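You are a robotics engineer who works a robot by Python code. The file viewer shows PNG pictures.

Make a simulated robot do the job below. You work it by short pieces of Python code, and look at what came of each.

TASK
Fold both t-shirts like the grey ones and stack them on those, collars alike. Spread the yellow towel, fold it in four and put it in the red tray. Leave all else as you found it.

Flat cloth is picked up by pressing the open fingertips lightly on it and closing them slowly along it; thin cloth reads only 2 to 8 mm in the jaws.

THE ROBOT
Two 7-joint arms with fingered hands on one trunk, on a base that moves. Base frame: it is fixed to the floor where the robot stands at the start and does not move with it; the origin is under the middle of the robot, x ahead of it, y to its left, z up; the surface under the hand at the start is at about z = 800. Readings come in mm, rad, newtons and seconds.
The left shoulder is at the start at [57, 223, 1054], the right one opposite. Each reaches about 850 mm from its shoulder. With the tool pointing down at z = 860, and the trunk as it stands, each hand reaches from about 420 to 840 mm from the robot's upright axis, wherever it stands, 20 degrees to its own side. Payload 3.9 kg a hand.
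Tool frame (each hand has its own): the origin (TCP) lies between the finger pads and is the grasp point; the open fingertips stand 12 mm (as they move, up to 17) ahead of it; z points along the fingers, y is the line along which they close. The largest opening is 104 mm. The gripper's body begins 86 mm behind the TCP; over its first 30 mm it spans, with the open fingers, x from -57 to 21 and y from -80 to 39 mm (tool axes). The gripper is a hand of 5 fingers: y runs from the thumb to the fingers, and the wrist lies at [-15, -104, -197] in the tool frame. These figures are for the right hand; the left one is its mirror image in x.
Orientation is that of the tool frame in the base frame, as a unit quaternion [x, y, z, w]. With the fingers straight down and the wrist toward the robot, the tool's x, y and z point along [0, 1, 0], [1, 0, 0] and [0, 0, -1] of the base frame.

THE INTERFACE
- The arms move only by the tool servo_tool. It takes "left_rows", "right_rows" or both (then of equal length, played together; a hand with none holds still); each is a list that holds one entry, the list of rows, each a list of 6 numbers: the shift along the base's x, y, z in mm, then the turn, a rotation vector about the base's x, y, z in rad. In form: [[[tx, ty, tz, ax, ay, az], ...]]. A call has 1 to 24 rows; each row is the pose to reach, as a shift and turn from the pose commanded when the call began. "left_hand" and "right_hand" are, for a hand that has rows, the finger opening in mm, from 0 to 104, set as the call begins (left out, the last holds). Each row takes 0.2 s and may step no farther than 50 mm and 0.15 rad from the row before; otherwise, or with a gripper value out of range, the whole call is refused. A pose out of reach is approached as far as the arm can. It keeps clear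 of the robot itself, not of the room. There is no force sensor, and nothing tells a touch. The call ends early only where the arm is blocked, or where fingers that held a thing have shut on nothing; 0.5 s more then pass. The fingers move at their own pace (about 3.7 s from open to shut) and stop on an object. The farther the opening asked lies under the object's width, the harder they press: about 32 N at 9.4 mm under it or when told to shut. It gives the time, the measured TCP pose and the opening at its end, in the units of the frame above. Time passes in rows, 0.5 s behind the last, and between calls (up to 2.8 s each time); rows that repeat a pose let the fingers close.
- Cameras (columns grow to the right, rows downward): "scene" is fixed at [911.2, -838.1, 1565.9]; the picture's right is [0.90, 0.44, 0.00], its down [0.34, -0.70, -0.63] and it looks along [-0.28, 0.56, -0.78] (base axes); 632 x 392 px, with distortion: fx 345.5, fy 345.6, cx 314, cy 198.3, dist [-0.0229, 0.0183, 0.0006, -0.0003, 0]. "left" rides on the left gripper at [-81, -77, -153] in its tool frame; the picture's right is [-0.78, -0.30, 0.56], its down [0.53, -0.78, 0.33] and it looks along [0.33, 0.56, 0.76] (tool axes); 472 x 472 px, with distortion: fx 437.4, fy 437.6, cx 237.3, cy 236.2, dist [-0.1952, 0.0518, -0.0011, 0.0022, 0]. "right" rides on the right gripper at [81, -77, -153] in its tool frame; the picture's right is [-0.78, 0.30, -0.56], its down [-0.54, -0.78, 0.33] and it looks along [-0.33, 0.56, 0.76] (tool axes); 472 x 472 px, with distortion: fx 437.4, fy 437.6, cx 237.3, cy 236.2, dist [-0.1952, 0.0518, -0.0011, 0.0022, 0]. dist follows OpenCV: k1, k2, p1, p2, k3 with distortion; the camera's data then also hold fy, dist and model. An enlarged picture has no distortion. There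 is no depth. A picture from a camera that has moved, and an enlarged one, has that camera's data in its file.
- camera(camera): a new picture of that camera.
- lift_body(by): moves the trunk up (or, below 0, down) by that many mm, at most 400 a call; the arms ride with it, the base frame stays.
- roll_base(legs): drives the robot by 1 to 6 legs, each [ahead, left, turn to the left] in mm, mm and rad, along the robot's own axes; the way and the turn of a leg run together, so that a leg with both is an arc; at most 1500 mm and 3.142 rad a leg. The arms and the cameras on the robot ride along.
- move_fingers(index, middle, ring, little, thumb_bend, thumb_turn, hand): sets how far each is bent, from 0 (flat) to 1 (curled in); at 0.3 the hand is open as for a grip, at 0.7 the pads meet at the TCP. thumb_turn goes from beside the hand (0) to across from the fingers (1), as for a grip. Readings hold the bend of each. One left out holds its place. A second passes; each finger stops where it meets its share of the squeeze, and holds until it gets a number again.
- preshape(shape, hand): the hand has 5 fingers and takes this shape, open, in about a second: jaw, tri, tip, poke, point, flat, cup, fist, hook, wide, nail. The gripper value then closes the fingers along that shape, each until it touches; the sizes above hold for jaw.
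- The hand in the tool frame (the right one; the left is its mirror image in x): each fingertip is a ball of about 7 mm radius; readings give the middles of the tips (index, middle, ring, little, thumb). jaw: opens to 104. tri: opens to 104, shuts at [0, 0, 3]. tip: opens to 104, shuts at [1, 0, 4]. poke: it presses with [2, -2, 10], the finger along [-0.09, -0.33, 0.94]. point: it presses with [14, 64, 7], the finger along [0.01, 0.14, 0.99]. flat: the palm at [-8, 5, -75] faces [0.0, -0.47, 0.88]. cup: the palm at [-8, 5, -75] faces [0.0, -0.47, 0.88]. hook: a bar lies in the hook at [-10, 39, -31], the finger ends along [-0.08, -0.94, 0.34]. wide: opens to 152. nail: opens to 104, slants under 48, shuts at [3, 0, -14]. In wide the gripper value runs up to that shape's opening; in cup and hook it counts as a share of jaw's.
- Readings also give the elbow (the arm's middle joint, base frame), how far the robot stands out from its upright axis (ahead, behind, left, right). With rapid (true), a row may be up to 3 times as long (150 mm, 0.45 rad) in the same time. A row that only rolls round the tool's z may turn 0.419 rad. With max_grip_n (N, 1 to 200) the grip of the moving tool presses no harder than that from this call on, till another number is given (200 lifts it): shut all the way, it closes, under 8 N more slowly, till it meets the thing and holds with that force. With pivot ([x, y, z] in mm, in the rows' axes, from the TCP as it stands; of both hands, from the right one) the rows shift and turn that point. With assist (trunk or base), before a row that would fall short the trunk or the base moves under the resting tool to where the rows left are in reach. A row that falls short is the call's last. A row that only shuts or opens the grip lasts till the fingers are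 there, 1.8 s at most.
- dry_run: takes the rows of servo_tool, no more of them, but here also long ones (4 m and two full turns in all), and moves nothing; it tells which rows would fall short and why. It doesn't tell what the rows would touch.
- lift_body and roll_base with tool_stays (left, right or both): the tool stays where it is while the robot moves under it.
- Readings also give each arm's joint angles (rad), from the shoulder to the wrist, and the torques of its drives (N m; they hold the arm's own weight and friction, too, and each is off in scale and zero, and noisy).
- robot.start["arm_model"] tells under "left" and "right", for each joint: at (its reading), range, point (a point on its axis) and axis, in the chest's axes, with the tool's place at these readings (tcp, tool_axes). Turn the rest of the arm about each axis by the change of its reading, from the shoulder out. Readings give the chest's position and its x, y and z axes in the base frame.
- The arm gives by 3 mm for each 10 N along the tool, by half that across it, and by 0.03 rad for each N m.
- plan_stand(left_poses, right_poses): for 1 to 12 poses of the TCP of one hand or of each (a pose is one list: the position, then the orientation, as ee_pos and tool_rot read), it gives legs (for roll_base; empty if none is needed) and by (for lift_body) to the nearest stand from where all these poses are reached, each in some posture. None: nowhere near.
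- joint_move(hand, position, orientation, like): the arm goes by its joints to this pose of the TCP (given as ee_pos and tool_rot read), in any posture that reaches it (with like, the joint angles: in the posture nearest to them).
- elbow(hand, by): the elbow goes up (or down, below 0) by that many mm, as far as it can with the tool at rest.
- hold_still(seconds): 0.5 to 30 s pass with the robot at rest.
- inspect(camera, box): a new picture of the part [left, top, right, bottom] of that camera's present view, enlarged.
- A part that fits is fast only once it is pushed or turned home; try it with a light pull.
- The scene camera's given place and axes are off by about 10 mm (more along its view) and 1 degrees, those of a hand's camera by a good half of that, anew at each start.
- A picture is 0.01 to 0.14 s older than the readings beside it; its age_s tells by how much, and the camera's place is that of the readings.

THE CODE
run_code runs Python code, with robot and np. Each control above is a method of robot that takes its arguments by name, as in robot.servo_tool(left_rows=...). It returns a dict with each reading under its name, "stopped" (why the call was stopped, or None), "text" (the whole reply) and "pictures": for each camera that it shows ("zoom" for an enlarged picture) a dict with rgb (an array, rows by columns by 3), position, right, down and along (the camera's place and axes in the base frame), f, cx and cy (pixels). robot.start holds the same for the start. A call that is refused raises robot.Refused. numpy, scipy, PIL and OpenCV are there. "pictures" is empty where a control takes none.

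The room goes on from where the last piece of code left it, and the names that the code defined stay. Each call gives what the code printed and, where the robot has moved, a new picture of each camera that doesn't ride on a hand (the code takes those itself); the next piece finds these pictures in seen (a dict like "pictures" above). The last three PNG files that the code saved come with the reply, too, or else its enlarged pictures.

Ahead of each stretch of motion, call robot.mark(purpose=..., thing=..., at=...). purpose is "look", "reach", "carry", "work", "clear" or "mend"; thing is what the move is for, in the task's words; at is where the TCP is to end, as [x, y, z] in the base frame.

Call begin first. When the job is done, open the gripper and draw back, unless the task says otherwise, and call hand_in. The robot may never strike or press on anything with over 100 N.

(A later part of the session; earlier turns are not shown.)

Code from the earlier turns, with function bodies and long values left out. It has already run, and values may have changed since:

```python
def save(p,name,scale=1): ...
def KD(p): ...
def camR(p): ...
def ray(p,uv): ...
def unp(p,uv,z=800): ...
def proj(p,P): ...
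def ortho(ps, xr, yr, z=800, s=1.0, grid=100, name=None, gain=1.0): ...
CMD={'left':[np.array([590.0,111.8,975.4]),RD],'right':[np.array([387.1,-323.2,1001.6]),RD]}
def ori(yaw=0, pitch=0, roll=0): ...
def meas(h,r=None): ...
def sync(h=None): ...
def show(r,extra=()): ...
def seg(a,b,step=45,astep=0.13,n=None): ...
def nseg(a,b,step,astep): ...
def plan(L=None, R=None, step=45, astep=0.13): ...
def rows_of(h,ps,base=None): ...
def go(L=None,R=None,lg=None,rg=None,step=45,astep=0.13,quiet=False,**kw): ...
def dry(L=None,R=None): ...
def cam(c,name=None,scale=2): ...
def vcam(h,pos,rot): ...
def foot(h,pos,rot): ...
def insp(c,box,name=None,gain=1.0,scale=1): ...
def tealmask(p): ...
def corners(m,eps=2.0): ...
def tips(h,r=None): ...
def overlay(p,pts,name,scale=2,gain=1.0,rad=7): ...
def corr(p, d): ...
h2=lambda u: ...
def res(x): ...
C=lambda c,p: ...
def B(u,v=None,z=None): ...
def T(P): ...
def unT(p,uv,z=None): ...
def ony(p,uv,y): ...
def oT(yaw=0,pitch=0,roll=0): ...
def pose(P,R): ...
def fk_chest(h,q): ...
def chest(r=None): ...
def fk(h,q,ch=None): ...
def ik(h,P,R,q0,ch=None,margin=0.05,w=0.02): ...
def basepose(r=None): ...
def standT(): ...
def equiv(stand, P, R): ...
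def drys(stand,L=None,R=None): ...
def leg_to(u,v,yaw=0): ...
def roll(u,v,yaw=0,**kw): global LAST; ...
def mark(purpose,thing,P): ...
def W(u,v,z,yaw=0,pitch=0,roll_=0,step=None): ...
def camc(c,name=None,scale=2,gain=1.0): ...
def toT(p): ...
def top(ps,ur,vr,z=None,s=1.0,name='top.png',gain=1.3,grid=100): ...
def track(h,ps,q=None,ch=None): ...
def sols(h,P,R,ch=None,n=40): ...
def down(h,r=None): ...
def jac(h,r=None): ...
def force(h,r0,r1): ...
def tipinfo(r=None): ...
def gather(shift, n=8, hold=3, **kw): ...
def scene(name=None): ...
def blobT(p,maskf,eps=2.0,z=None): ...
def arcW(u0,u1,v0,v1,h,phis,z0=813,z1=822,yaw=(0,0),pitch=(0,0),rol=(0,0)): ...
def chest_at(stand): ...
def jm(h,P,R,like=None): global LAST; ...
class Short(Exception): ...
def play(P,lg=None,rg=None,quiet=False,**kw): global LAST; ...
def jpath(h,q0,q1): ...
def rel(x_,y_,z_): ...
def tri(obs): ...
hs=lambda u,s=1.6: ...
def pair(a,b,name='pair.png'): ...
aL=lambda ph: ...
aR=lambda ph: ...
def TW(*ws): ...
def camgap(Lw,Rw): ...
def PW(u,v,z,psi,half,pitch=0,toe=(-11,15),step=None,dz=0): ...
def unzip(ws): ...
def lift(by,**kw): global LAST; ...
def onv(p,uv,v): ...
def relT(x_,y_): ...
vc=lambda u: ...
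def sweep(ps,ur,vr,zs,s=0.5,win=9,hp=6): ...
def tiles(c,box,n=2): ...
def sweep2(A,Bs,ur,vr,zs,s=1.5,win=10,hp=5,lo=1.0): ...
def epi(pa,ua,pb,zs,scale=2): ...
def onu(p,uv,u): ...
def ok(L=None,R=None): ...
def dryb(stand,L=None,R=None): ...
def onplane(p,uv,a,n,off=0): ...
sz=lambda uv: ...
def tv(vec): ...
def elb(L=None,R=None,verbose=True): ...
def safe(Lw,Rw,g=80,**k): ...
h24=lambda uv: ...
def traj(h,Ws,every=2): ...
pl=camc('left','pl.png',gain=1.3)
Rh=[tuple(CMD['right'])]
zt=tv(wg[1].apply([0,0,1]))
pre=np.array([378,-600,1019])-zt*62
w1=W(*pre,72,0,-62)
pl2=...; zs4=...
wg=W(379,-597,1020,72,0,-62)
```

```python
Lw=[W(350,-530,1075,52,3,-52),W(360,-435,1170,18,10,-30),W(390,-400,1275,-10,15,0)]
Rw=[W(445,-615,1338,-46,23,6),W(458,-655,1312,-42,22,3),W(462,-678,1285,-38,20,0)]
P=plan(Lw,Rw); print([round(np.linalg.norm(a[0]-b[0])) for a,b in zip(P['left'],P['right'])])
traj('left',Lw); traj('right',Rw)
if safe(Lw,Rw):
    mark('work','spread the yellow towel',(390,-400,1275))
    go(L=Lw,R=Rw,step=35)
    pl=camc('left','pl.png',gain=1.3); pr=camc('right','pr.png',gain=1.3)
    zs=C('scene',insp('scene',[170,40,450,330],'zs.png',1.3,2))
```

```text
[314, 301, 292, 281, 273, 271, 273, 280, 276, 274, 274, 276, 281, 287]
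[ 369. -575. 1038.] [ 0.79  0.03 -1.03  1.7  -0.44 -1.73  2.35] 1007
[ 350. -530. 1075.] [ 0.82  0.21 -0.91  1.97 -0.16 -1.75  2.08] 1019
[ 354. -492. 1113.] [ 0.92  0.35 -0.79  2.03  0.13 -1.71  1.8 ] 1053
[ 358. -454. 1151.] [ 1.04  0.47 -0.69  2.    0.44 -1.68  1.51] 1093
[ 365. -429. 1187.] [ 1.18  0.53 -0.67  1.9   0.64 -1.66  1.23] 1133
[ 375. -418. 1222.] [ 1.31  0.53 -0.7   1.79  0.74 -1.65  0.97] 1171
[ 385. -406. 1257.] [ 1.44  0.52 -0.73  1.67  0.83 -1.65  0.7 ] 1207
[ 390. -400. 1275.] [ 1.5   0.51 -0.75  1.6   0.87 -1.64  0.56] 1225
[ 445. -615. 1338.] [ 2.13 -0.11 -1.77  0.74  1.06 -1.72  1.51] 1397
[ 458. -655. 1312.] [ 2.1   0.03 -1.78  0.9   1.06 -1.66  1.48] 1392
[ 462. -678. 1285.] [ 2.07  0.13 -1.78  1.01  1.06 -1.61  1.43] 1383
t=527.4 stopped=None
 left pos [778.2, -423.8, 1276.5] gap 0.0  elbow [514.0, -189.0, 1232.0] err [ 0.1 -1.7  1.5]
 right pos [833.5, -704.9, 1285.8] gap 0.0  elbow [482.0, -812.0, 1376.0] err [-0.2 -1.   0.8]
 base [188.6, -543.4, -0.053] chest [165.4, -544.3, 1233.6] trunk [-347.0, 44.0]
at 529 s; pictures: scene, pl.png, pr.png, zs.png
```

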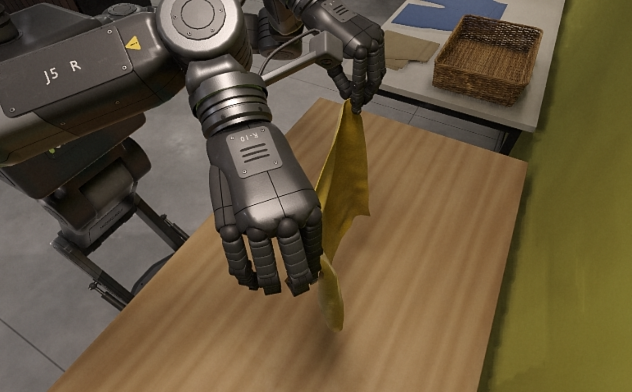

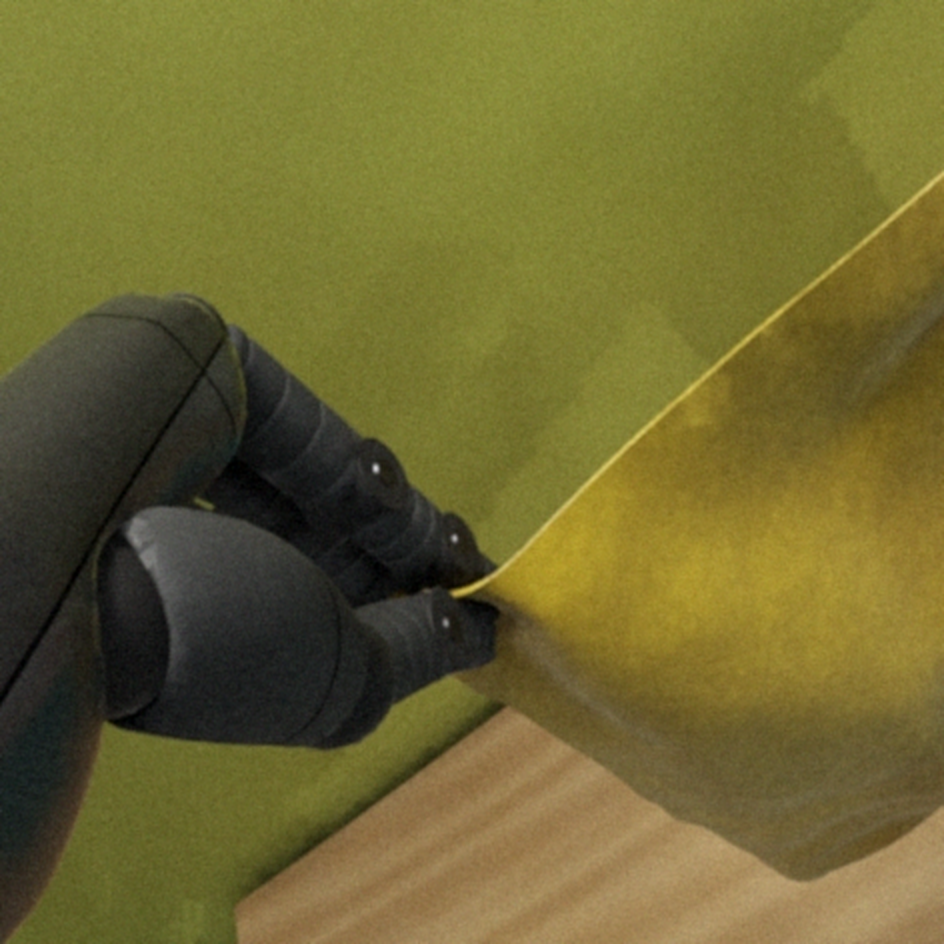

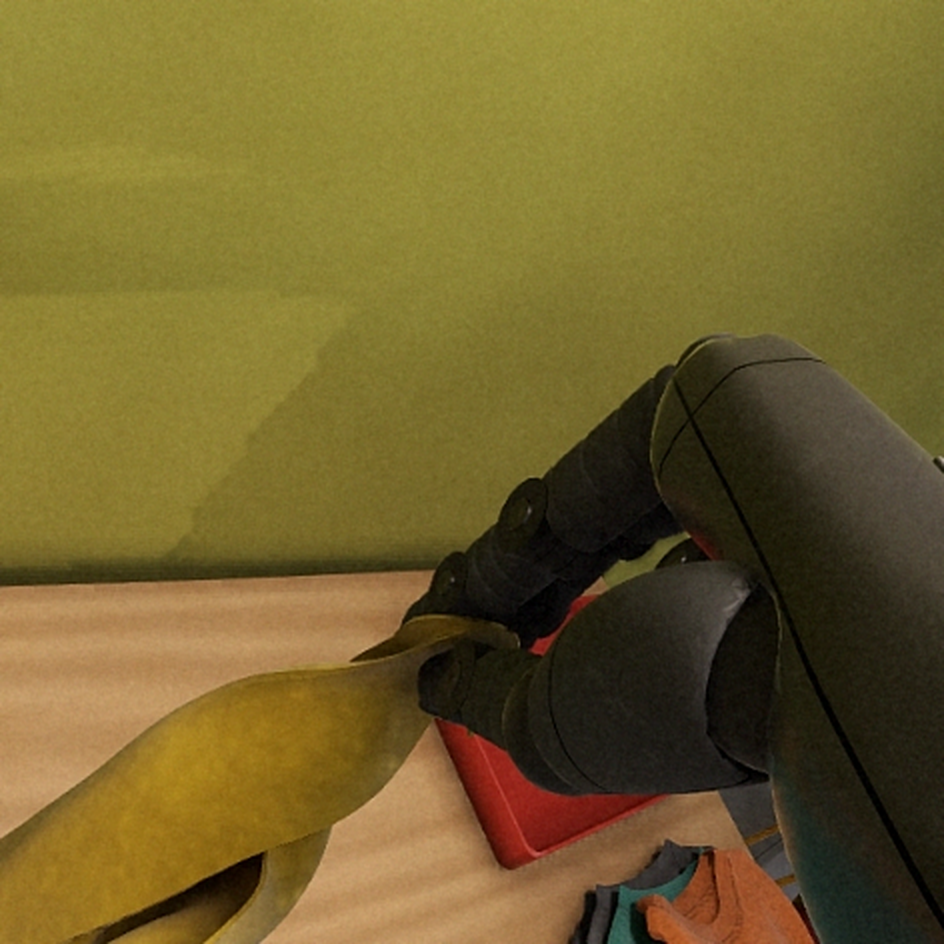

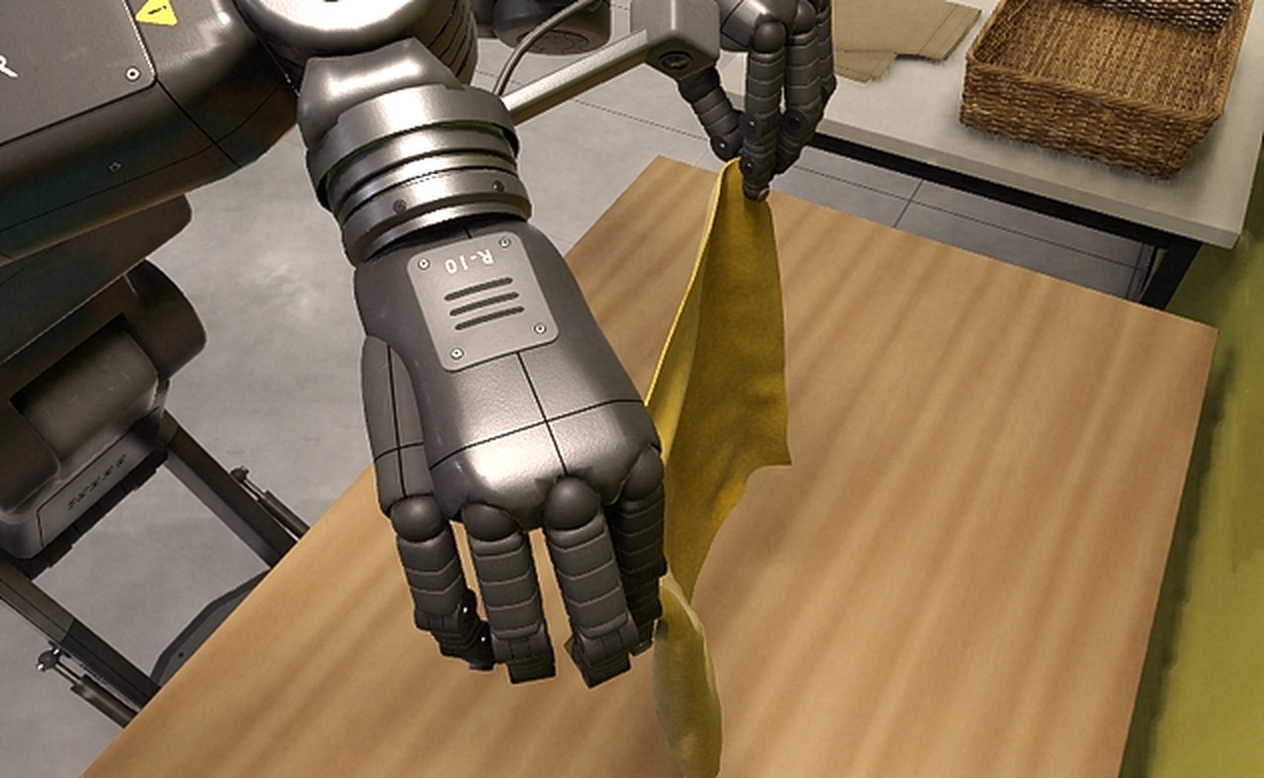

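```python
zr=C('right',insp('right',[0,270,280,472],'zr.png',1.5,2))
za=C('scene',insp('scene',[270,220,390,350],'za.png',1.5,2))
tipinfo()
```

```text
left tcp [ 390.2 -401.7 1276.5] tips z [1265.6 1264.9 1268.4 1281.3 1266.1] bend [0.68, 0.72, 0.72, 0.72, 0.7, 1.0] gap 0.0 tq [17.11, 0.75, 6.28, 0.66, -0.66, 0.82, -0.04]
right tcp [ 461.9 -679.1 1285.8] tips z [1275.3 1276.5 1279.5 1291.2 1273.2] bend [0.7, 0.71, 0.72, 0.72, 0.7, 1.0] gap 0.0 tq [17.65, -0.66, 3.94, -3.08, -0.98, 0.11, -0.11]
at 532 s; pictures: zr.png, za.png
```

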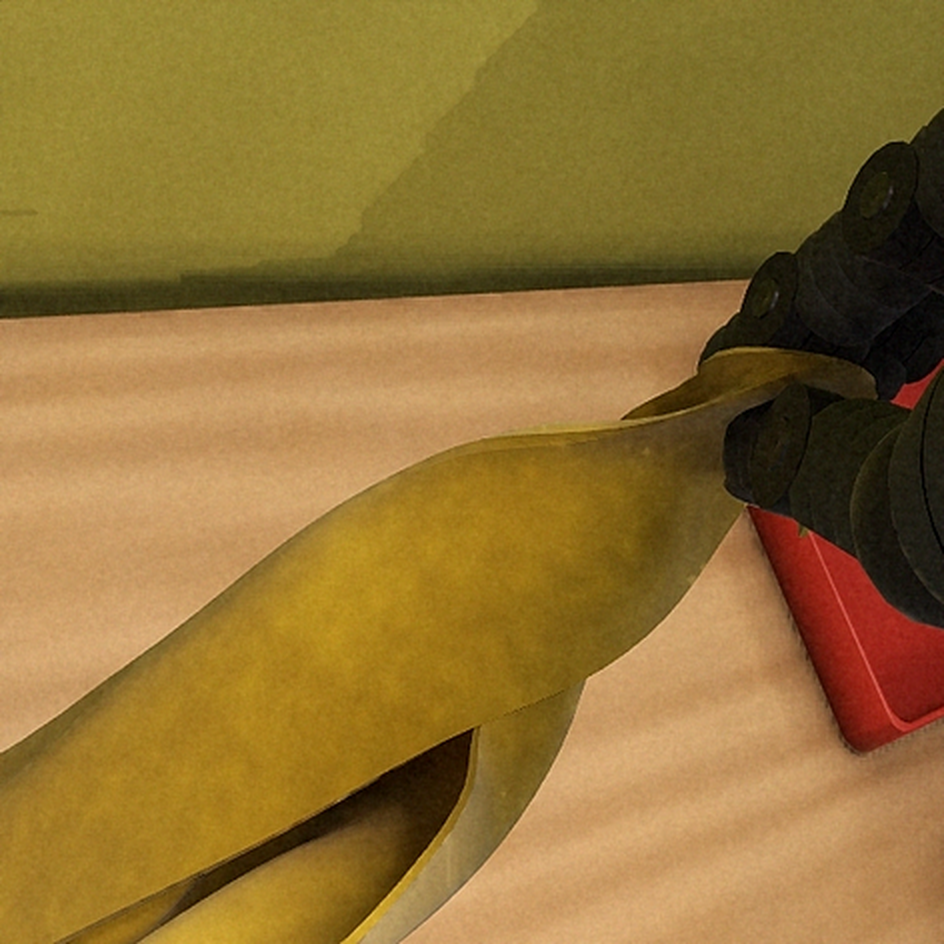

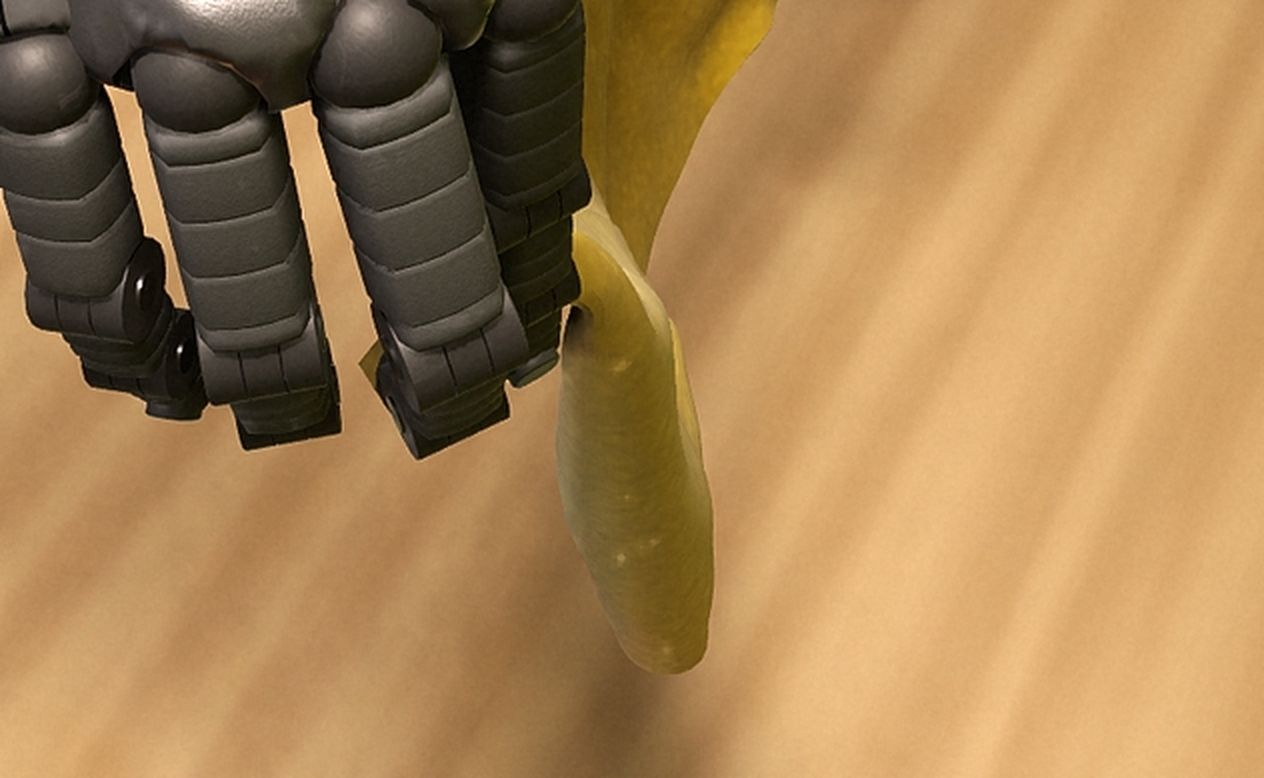

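```python
Lw=[W(410,-465,1315,-5,18,0),W(430,-545,1350,0,20,0)]
Rw=[W(400,-715,1205,-40,15,22),W(345,-665,1092,-42,5,52)]
P=plan(Lw,Rw); print([round(np.linalg.norm(a[0]-b[0])) for a,b in zip(P['left'],P['right'])])
traj('left',Lw); traj('right',Rw); print(safe(Lw,Rw))
```

```text
[277, 270, 269, 273, 265, 264, 269, 280, 297]
[ 400. -432. 1295.] [ 1.58  0.43 -0.82  1.53  0.82 -1.64  0.64] 1248
[ 420. -505. 1332.] [ 1.71  0.2  -0.9   1.31  0.69 -1.65  0.74] 1289
[ 430. -545. 1350.] [ 1.79  0.07 -0.94  1.15  0.64 -1.62  0.78] 1312
[ 447. -687. 1265.] [ 2.02  0.26 -1.69  1.23  0.99 -1.65  1.58] 1367
[ 416. -706. 1225.] [ 1.96  0.48 -1.66  1.58  0.94 -1.62  1.86] 1343
[ 389. -705. 1182.] [ 1.86  0.63 -1.65  1.84  0.85 -1.55  2.13] 1310
[ 367. -685. 1137.] [ 1.73  0.71 -1.65  2.02  0.66 -1.46  2.4 ] 1272
[ 345. -665. 1092.] [ 1.56  0.77 -1.69  2.14  0.39 -1.37  2.67] 1228
True
at 532 s; pictures: scene
```

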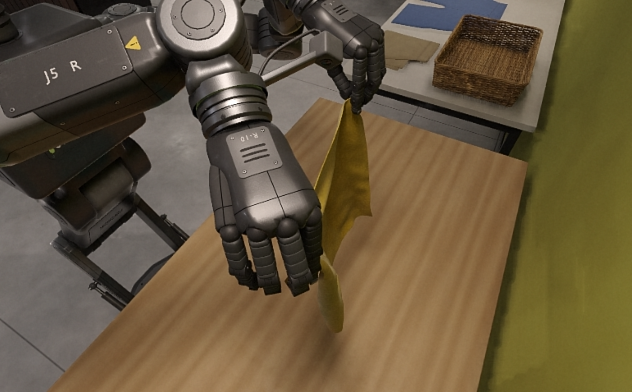

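```python
mark('mend','yellow towel: let the wound corner unwind',(345,-665,1092))
go(L=Lw,R=Rw,step=35,quiet=True)
pa=camc('right','pa.png',gain=1.3)
play({'right':[tuple(CMD['right'])]*6},rg=42)
pr=camc('right','pr.png',gain=1.3)
zs=C('scene',insp('scene',[190,100,430,380],'zs.png',1.3,2))
```

```text
t=539.0 stopped=None
 left pos [809.6, -571.3, 1351.5] gap 0.0  elbow [533.0, -332.0, 1317.0] err [ 0.1 -2.1  1.5]
 right pos [717.8, -685.6, 1093.3] gap 43.6  elbow [427.0, -996.0, 1229.0] err [ 0.1 -1.6  1.3]
 base [188.6, -543.4, -0.053] chest [164.6, -546.0, 1235.5] trunk [-347.0, 44.0]
at 540 s; pictures: scene, pa.png, pr.png, zs.png
```

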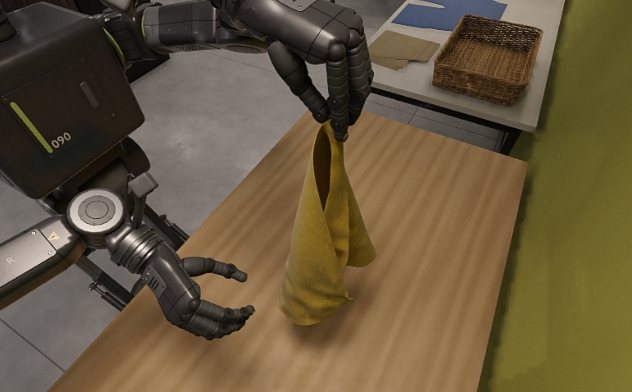

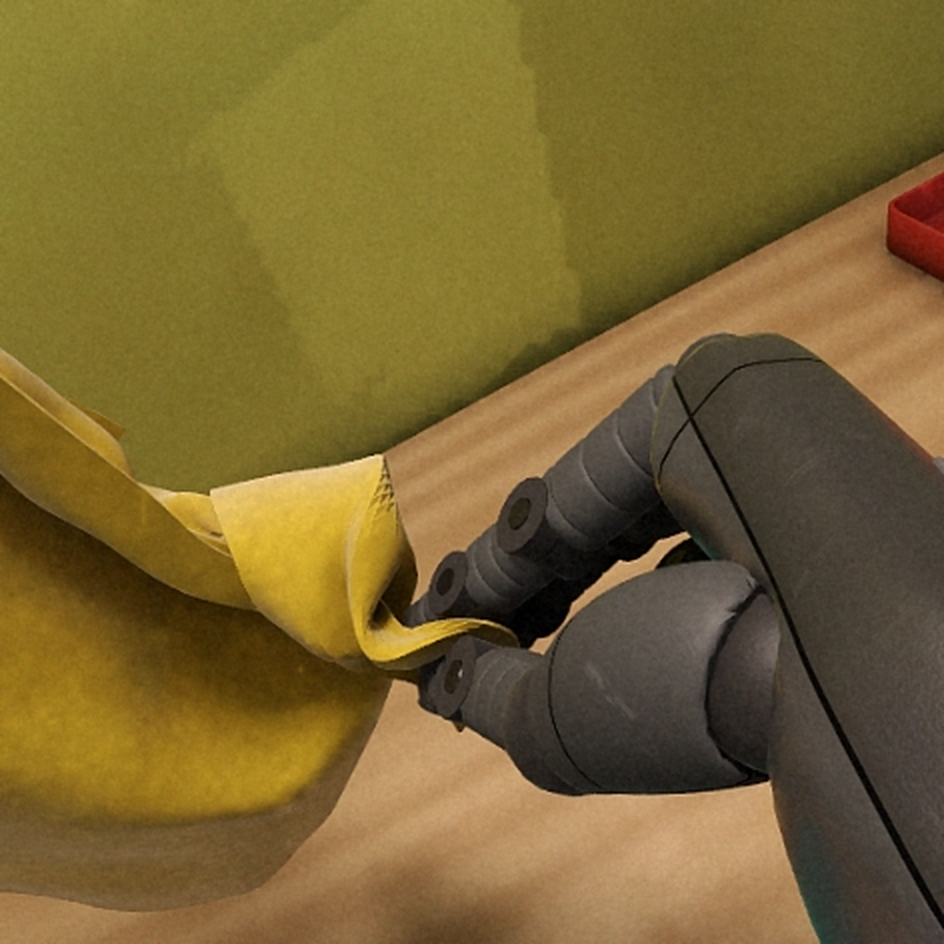

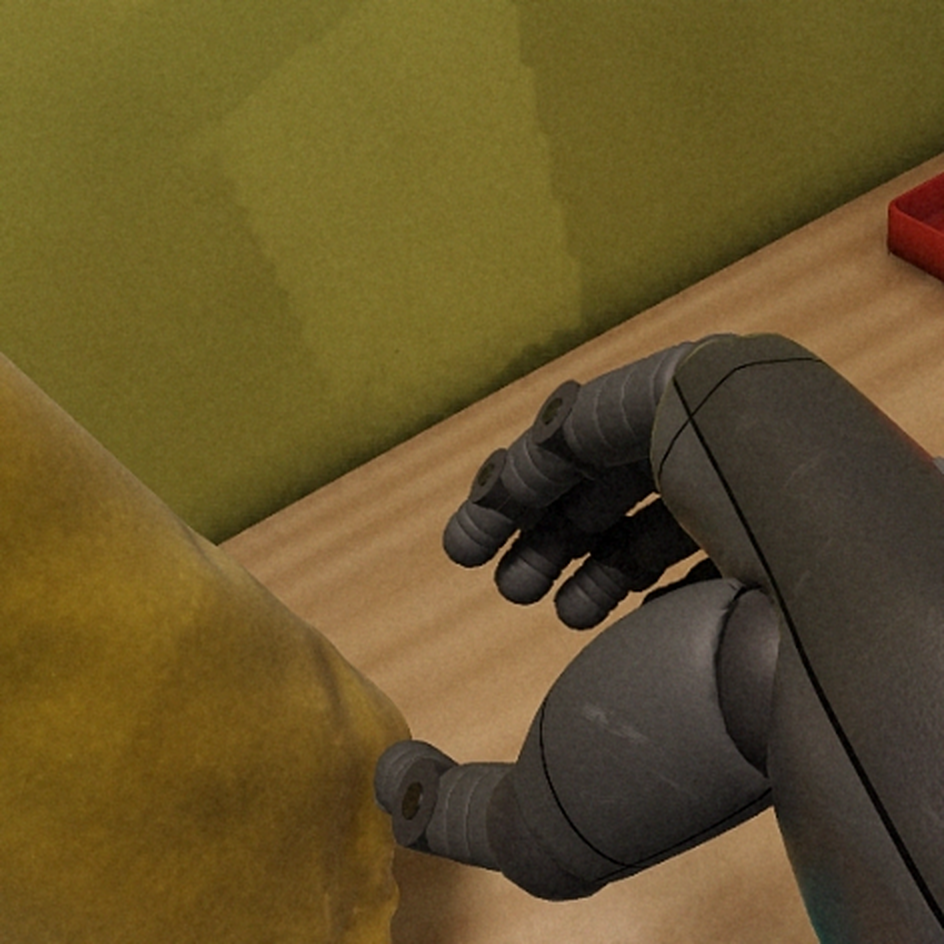

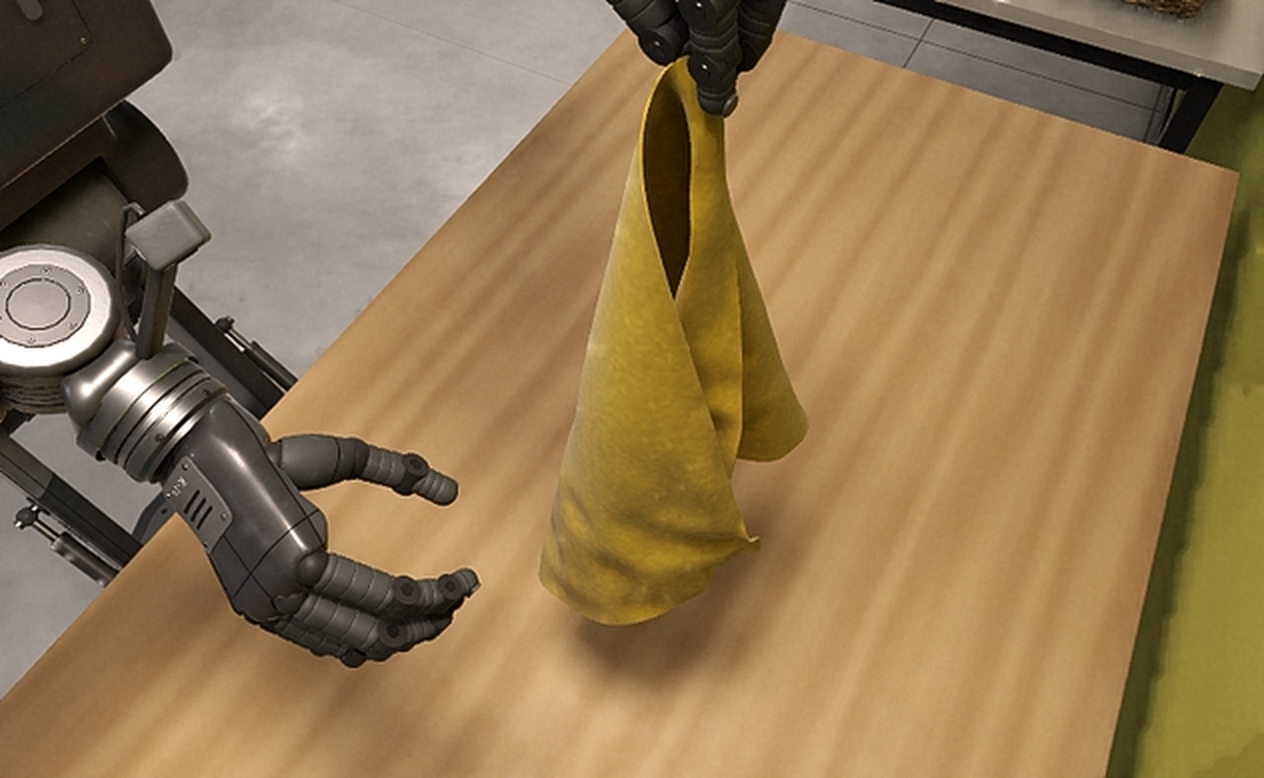

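```python
za=C('scene',insp('scene',[290,260,380,340],'za.png',1.3,2))
pl=camc('left','pl.png',gain=1.3)
for z in (1060,1030,1010,990):
    X=np.ravel(unT(zs,h2((760,540)),z)); print(z,X.round(),np.linalg.norm(X-np.array([430,-547,1351])).round())
for z in (1150,1100): print('edge',np.ravel(unT(zs,h2((700,380)),z)).round())
for yl in (-60,-80,-95):
    for pt in (20,10):
        w=W(420,-520,1350,yl,pt,0); print('L',yl,pt,elb([w],None,False)['left'])
for yr in (10,25,40,55):
    for rl in (70,50,30):
        w=W(420,-600,1010,yr,0,rl); print('R',yr,rl,elb(None,[w],False)['right'])
```

```text
1060 [ 487. -572. 1060.] 298.0
1030 [ 484. -558. 1030.] 326.0
1010 [ 482. -549. 1010.] 345.0
990 [ 479. -540.  990.] 364.0
edge [ 432. -546. 1150.]
edge [ 419. -515. 1100.]
L -60 20 (1285, 1296, array([ 1.72,  0.19, -0.63,  0.85,  1.41, -1.46, -0.41]))
L -60 10 (1305, 1343, array([ 1.86,  0.07, -0.68,  0.55,  1.35, -1.57, -0.51]))
L -80 20 (1286, 1376, array([ 1.97, -0.01, -0.58,  0.08,  1.56, -1.64, -1.06]))
L -80 10 (1302, 1386, array([ 2.01, -0.05, -0.65,  0.08,  1.46, -1.7 , -1.03]))
L -95 20 (1287, 1332, array([ 1.82,  0.07, -0.51,  0.38,  1.6 , -1.81, -1.05]))
L -95 10 (1301, 1381, array([ 1.99, -0.03, -0.6 ,  0.09,  1.47, -1.85, -1.21]))
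R 10 70 (1196, 1196, array([ 1.47,  0.54, -1.98,  1.12,  0.4 ,  0.5 ,  2.46]))
R 10 50 (1224, 1302, array([ 1.85,  0.37, -2.52,  1.26,  0.83,  0.37,  2.22]))
R 10 30 (1230, 1272, array([ 1.73,  0.48, -2.04,  1.34,  1.76, -0.42,  0.82]))
R 25 70 (1198, 1198, array([ 1.5 ,  0.3 , -2.3 ,  0.67,  0.56,  1.03,  2.51]))
R 25 50 (1226, 1272, array([ 1.74,  0.29, -2.5 ,  0.93,  0.52,  0.75,  2.42]))
R 25 30 (1230, 1230, array([ 1.58,  0.46, -1.78,  1.13,  2.1 , -0.65,  0.15]))
R 40 70 (1178, 1182, array([ 1.46,  0.16, -2.49,  0.38,  0.64,  1.4 ,  2.53]))
R 40 50 (1195, 1195, array([ 1.5 ,  0.09, -2.52,  0.26,  0.43,  1.3 ,  2.5 ]))
R 40 30 (1229, 1288, array([ 1.79,  0.2 , -2.5 ,  0.83,  0.17,  0.83,  2.42]))
R 55 70 (1151, 1151, array([ 1.37,  0.05, -2.48,  0.08,  0.55,  1.73,  2.56]))
R 55 50 (1178, 1178, array([ 1.45,  0.02, -2.5 ,  0.08,  0.37,  1.58,  2.42]))
R 55 30 (1203, 1203, array([ 1.53, -0.01, -2.51,  0.13,  0.18,  1.38,  2.3 ]))
at 544 s; pictures: za.png, pl.png
```

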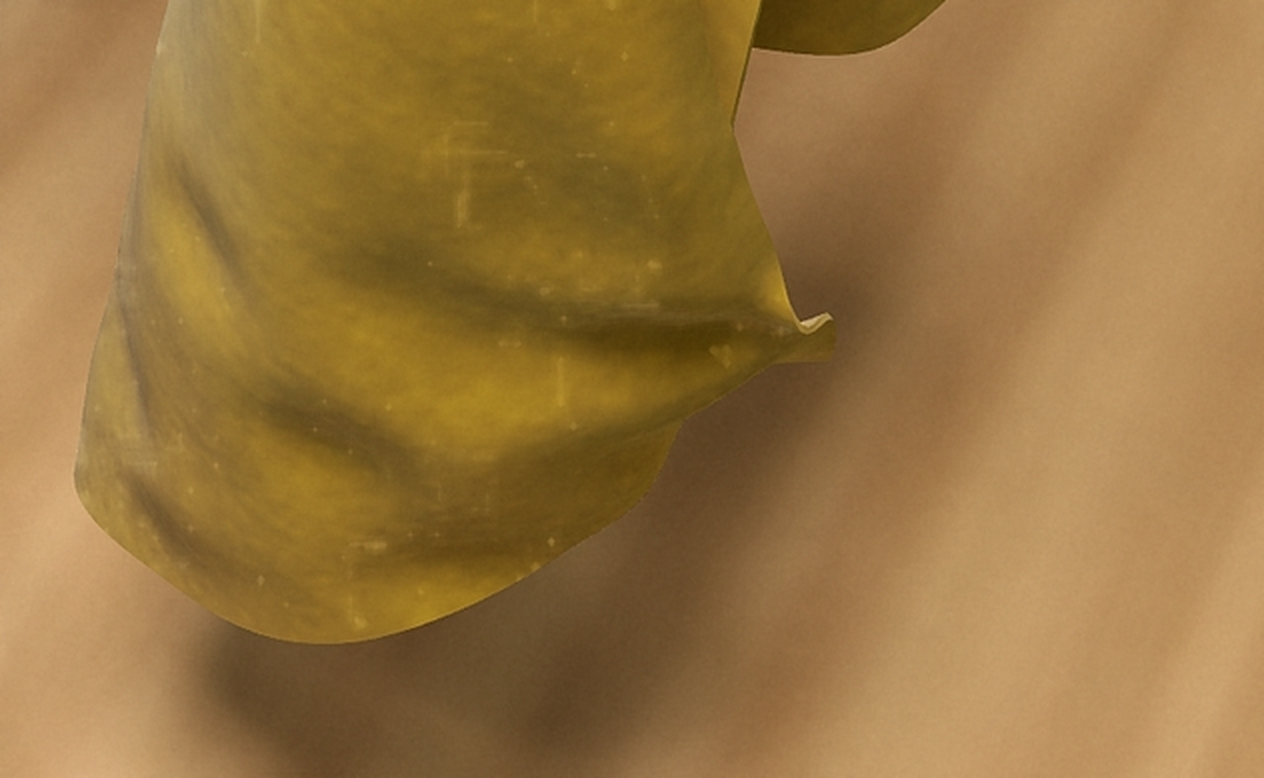

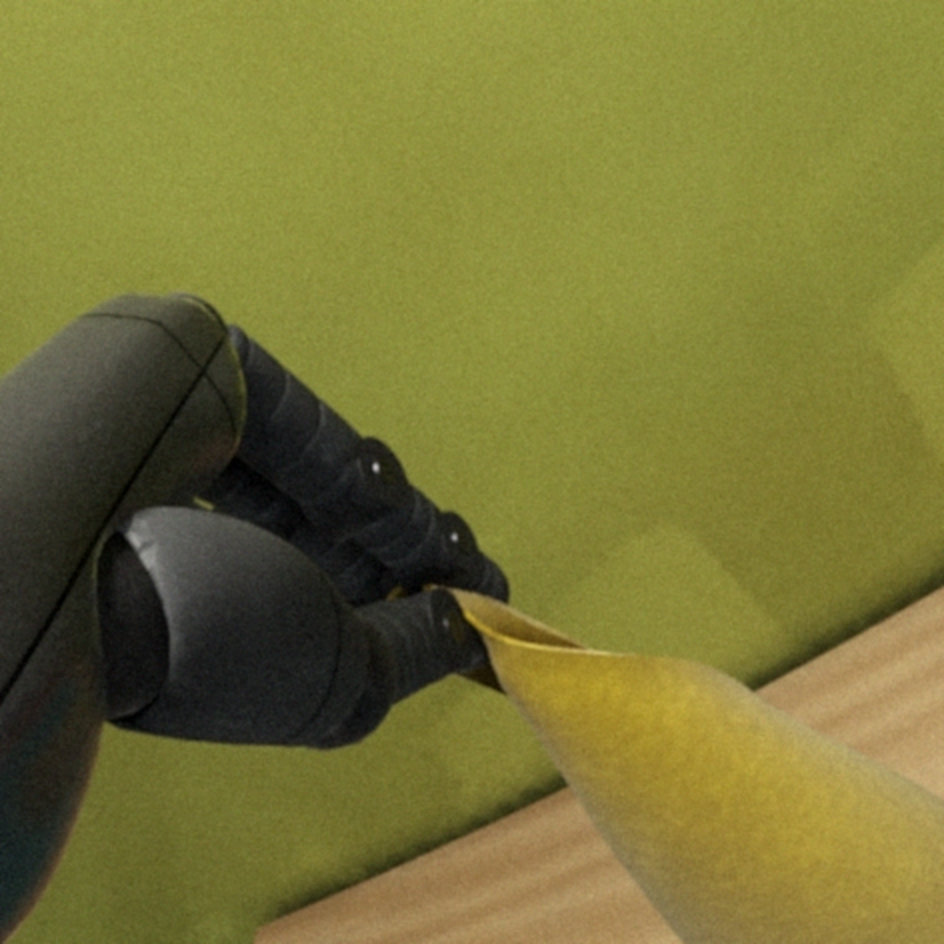

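```python
Lw=[W(400,-515,1347,-42,20,0),W(370,-490,1345,-85,20,0)]
for Rw in ([W(370,-670,1085,-12,5,38),W(400,-640,1075,20,5,40)],):
    traj('left',Lw); traj('right',Rw,1); print(safe(Lw,Rw))
    traj('right',Rw+[W(370,-528,1008,25,0,40)],1)
```

```text
[ 425. -540. 1349.] [ 1.76  0.14 -0.92  1.22  0.73 -1.57  0.7 ] 1306
[ 415. -530. 1348.] [ 1.7   0.23 -0.83  1.28  0.89 -1.49  0.48] 1289
[ 405. -520. 1347.] [ 1.66  0.28 -0.75  1.28  1.09 -1.44  0.22] 1277
[ 395. -511. 1347.] [ 1.64  0.3  -0.67  1.2   1.29 -1.44 -0.07] 1271
[ 385. -503. 1346.] [ 1.65  0.28 -0.61  1.05  1.47 -1.52 -0.36] 1274
[ 375. -494. 1345.] [ 1.69  0.23 -0.56  0.84  1.61 -1.65 -0.65] 1290
[ 370. -490. 1345.] [ 1.74  0.2  -0.55  0.7   1.66 -1.73 -0.79] 1303
[ 350. -666. 1091.] [ 1.58  0.8  -1.7   2.11  0.43 -1.23  2.55] 1234
[ 355. -667. 1089.] [ 1.61  0.83 -1.71  2.07  0.5  -1.1   2.42] 1241
[ 360. -668. 1088.] [ 1.65  0.85 -1.74  2.02  0.59 -0.97  2.27] 1249
[ 365. -669. 1086.] [ 1.69  0.86 -1.77  1.96  0.7  -0.85  2.1 ] 1257
[ 370. -670. 1085.] [ 1.74  0.85 -1.81  1.89  0.85 -0.75  1.9 ] 1267
[ 376. -664. 1083.] [ 1.75  0.84 -1.85  1.81  0.99 -0.61  1.71] 1270
[ 382. -658. 1081.] [ 1.78  0.81 -1.9   1.73  1.21 -0.48  1.46] 1277
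[ 388. -652. 1079.] [ 1.79  0.77 -1.94  1.63  1.56 -0.39  1.07] 1281
[ 394. -646. 1077.] [ 1.7   0.75 -1.83  1.52  1.87 -0.45  0.65] 1262
[ 400. -640. 1075.] [ 1.6   0.71 -1.69  1.39  2.05 -0.57  0.35] 1239
True
[ 350. -666. 1091.] [ 1.58  0.8  -1.7   2.11  0.43 -1.23  2.55] 1234
[ 355. -667. 1089.] [ 1.61  0.83 -1.71  2.07  0.5  -1.1   2.42] 1241
[ 360. -668. 1088.] [ 1.65  0.85 -1.74  2.02  0.59 -0.97  2.27] 1249
[ 365. -669. 1086.] [ 1.69  0.86 -1.77  1.96  0.7  -0.85  2.1 ] 1257
[ 370. -670. 1085.] [ 1.74  0.85 -1.81  1.89  0.85 -0.75  1.9 ] 1267
[ 376. -664. 1083.] [ 1.75  0.84 -1.85  1.81  0.99 -0.61  1.71] 1270
[ 382. -658. 1081.] [ 1.78  0.81 -1.9   1.73  1.21 -0.48  1.46] 1277
[ 388. -652. 1079.] [ 1.79  0.77 -1.94  1.63  1.56 -0.39  1.07] 1281
[ 394. -646. 1077.] [ 1.7   0.75 -1.83  1.52  1.87 -0.45  0.65] 1262
[ 400. -640. 1075.] [ 1.6   0.71 -1.69  1.39  2.05 -0.57  0.35] 1239
[ 390. -603. 1053.] [ 1.57  0.63 -1.71  1.38  2.04 -0.54  0.36] 1232
[ 380. -565. 1030.] [ 1.54  0.55 -1.73  1.36  2.03 -0.53  0.37] 1223
[ 370. -528. 1008.] [ 1.51  0.46 -1.74  1.31  2.02 -0.52  0.36] 1211
at 547 s; pictures: scene
```

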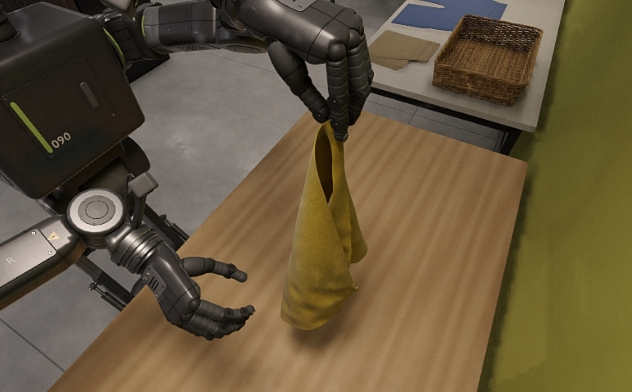

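```python
Rw=[W(370,-665,1088,-12,0,30),W(395,-625,1080,20,0,34)]
traj('right',Rw,2)
if safe(Lw,Rw):
    mark('reach','yellow towel, free corner',(375,-530,1008))
    go(L=Lw,R=Rw,step=35,astep=0.11)
    pr=camc('right','pr.png',gain=1.3)
    zs=C('scene',insp('scene',[190,100,430,380],'zs.png',1.3,2))
```

```text
[ 349. -665. 1091.] [ 1.59  0.79 -1.69  2.11  0.46 -1.26  2.54] 1237
[ 358. -665. 1090.] [ 1.67  0.81 -1.73  2.01  0.66 -1.05  2.24] 1255
[ 366. -665. 1089.] [ 1.76  0.8  -1.78  1.88  0.94 -0.9   1.87] 1274
[ 375. -657. 1086.] [ 1.78  0.76 -1.8   1.74  1.22 -0.76  1.47] 1281
[ 385. -641. 1083.] [ 1.73  0.72 -1.77  1.57  1.57 -0.65  0.97] 1270
[ 395. -625. 1080.] [ 1.62  0.64 -1.64  1.36  1.91 -0.73  0.43] 1245
t=551.1 stopped=None
 left pos [753.8, -511.4, 1345.8] gap 0.0  elbow [535.0, -291.0, 1302.0] err [ 0.9 -0.6  0.8]
 right pos [770.3, -648.5, 1080.7] gap 43.6  elbow [452.0, -967.0, 1238.0] err [ 0.4 -1.5  0.7]
 base [188.6, -543.4, -0.053] chest [165.6, -545.5, 1232.7] trunk [-347.0, 44.0]
at 552 s; pictures: scene, pr.png, zs.png
```

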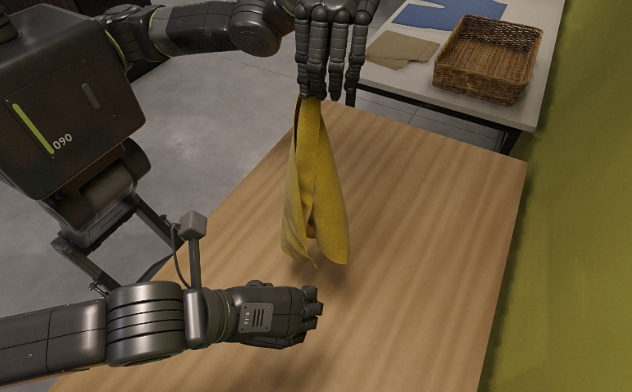

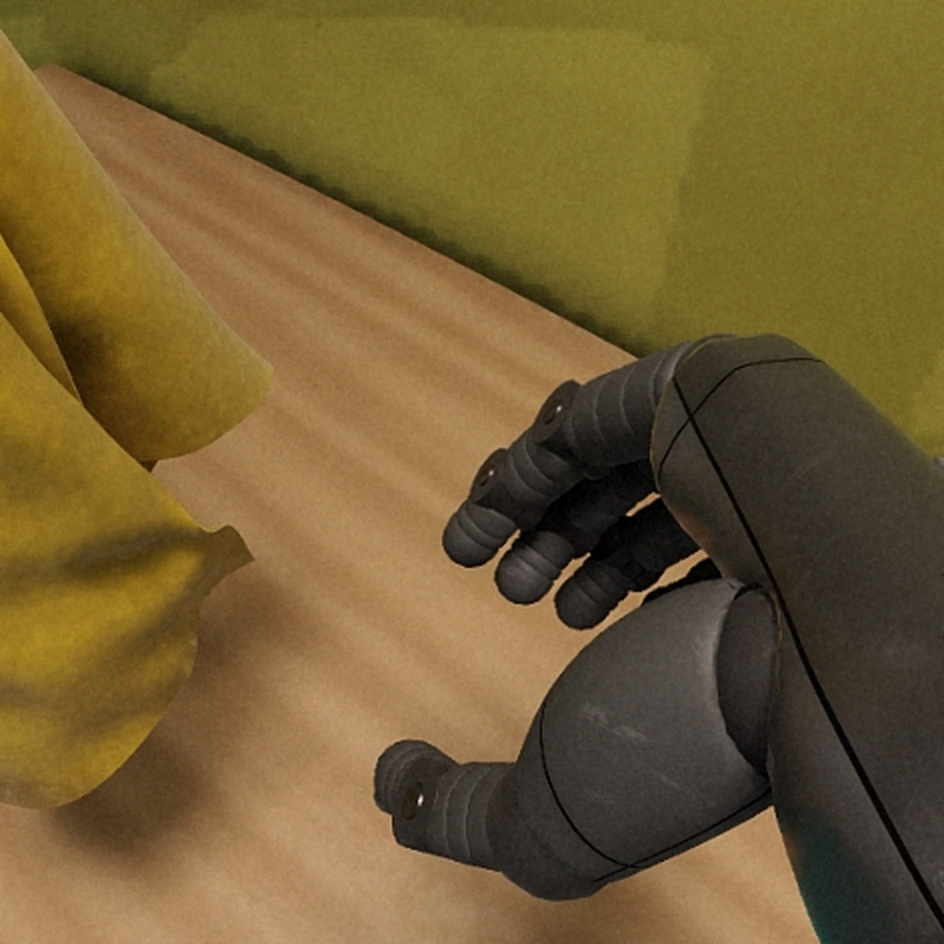

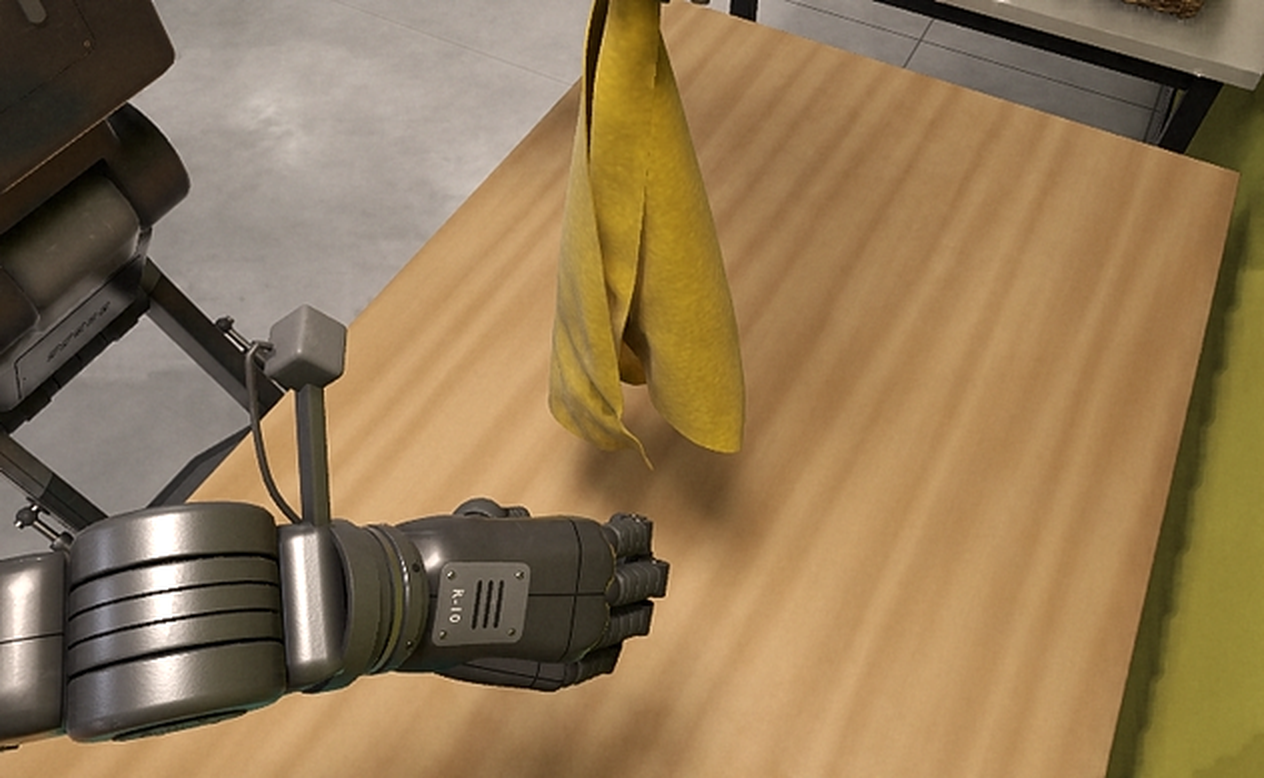

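```python
pr=camc('right','pr.png',gain=1.3)
zr=C('right',insp('right',[20,200,180,360],'zr.png',1.4,2))
zs=C('scene',insp('scene',[270,215,360,290],'zs.png',1.3,2))
```

```text
at 557 s; pictures: pr.png, zr.png, zs.png
```

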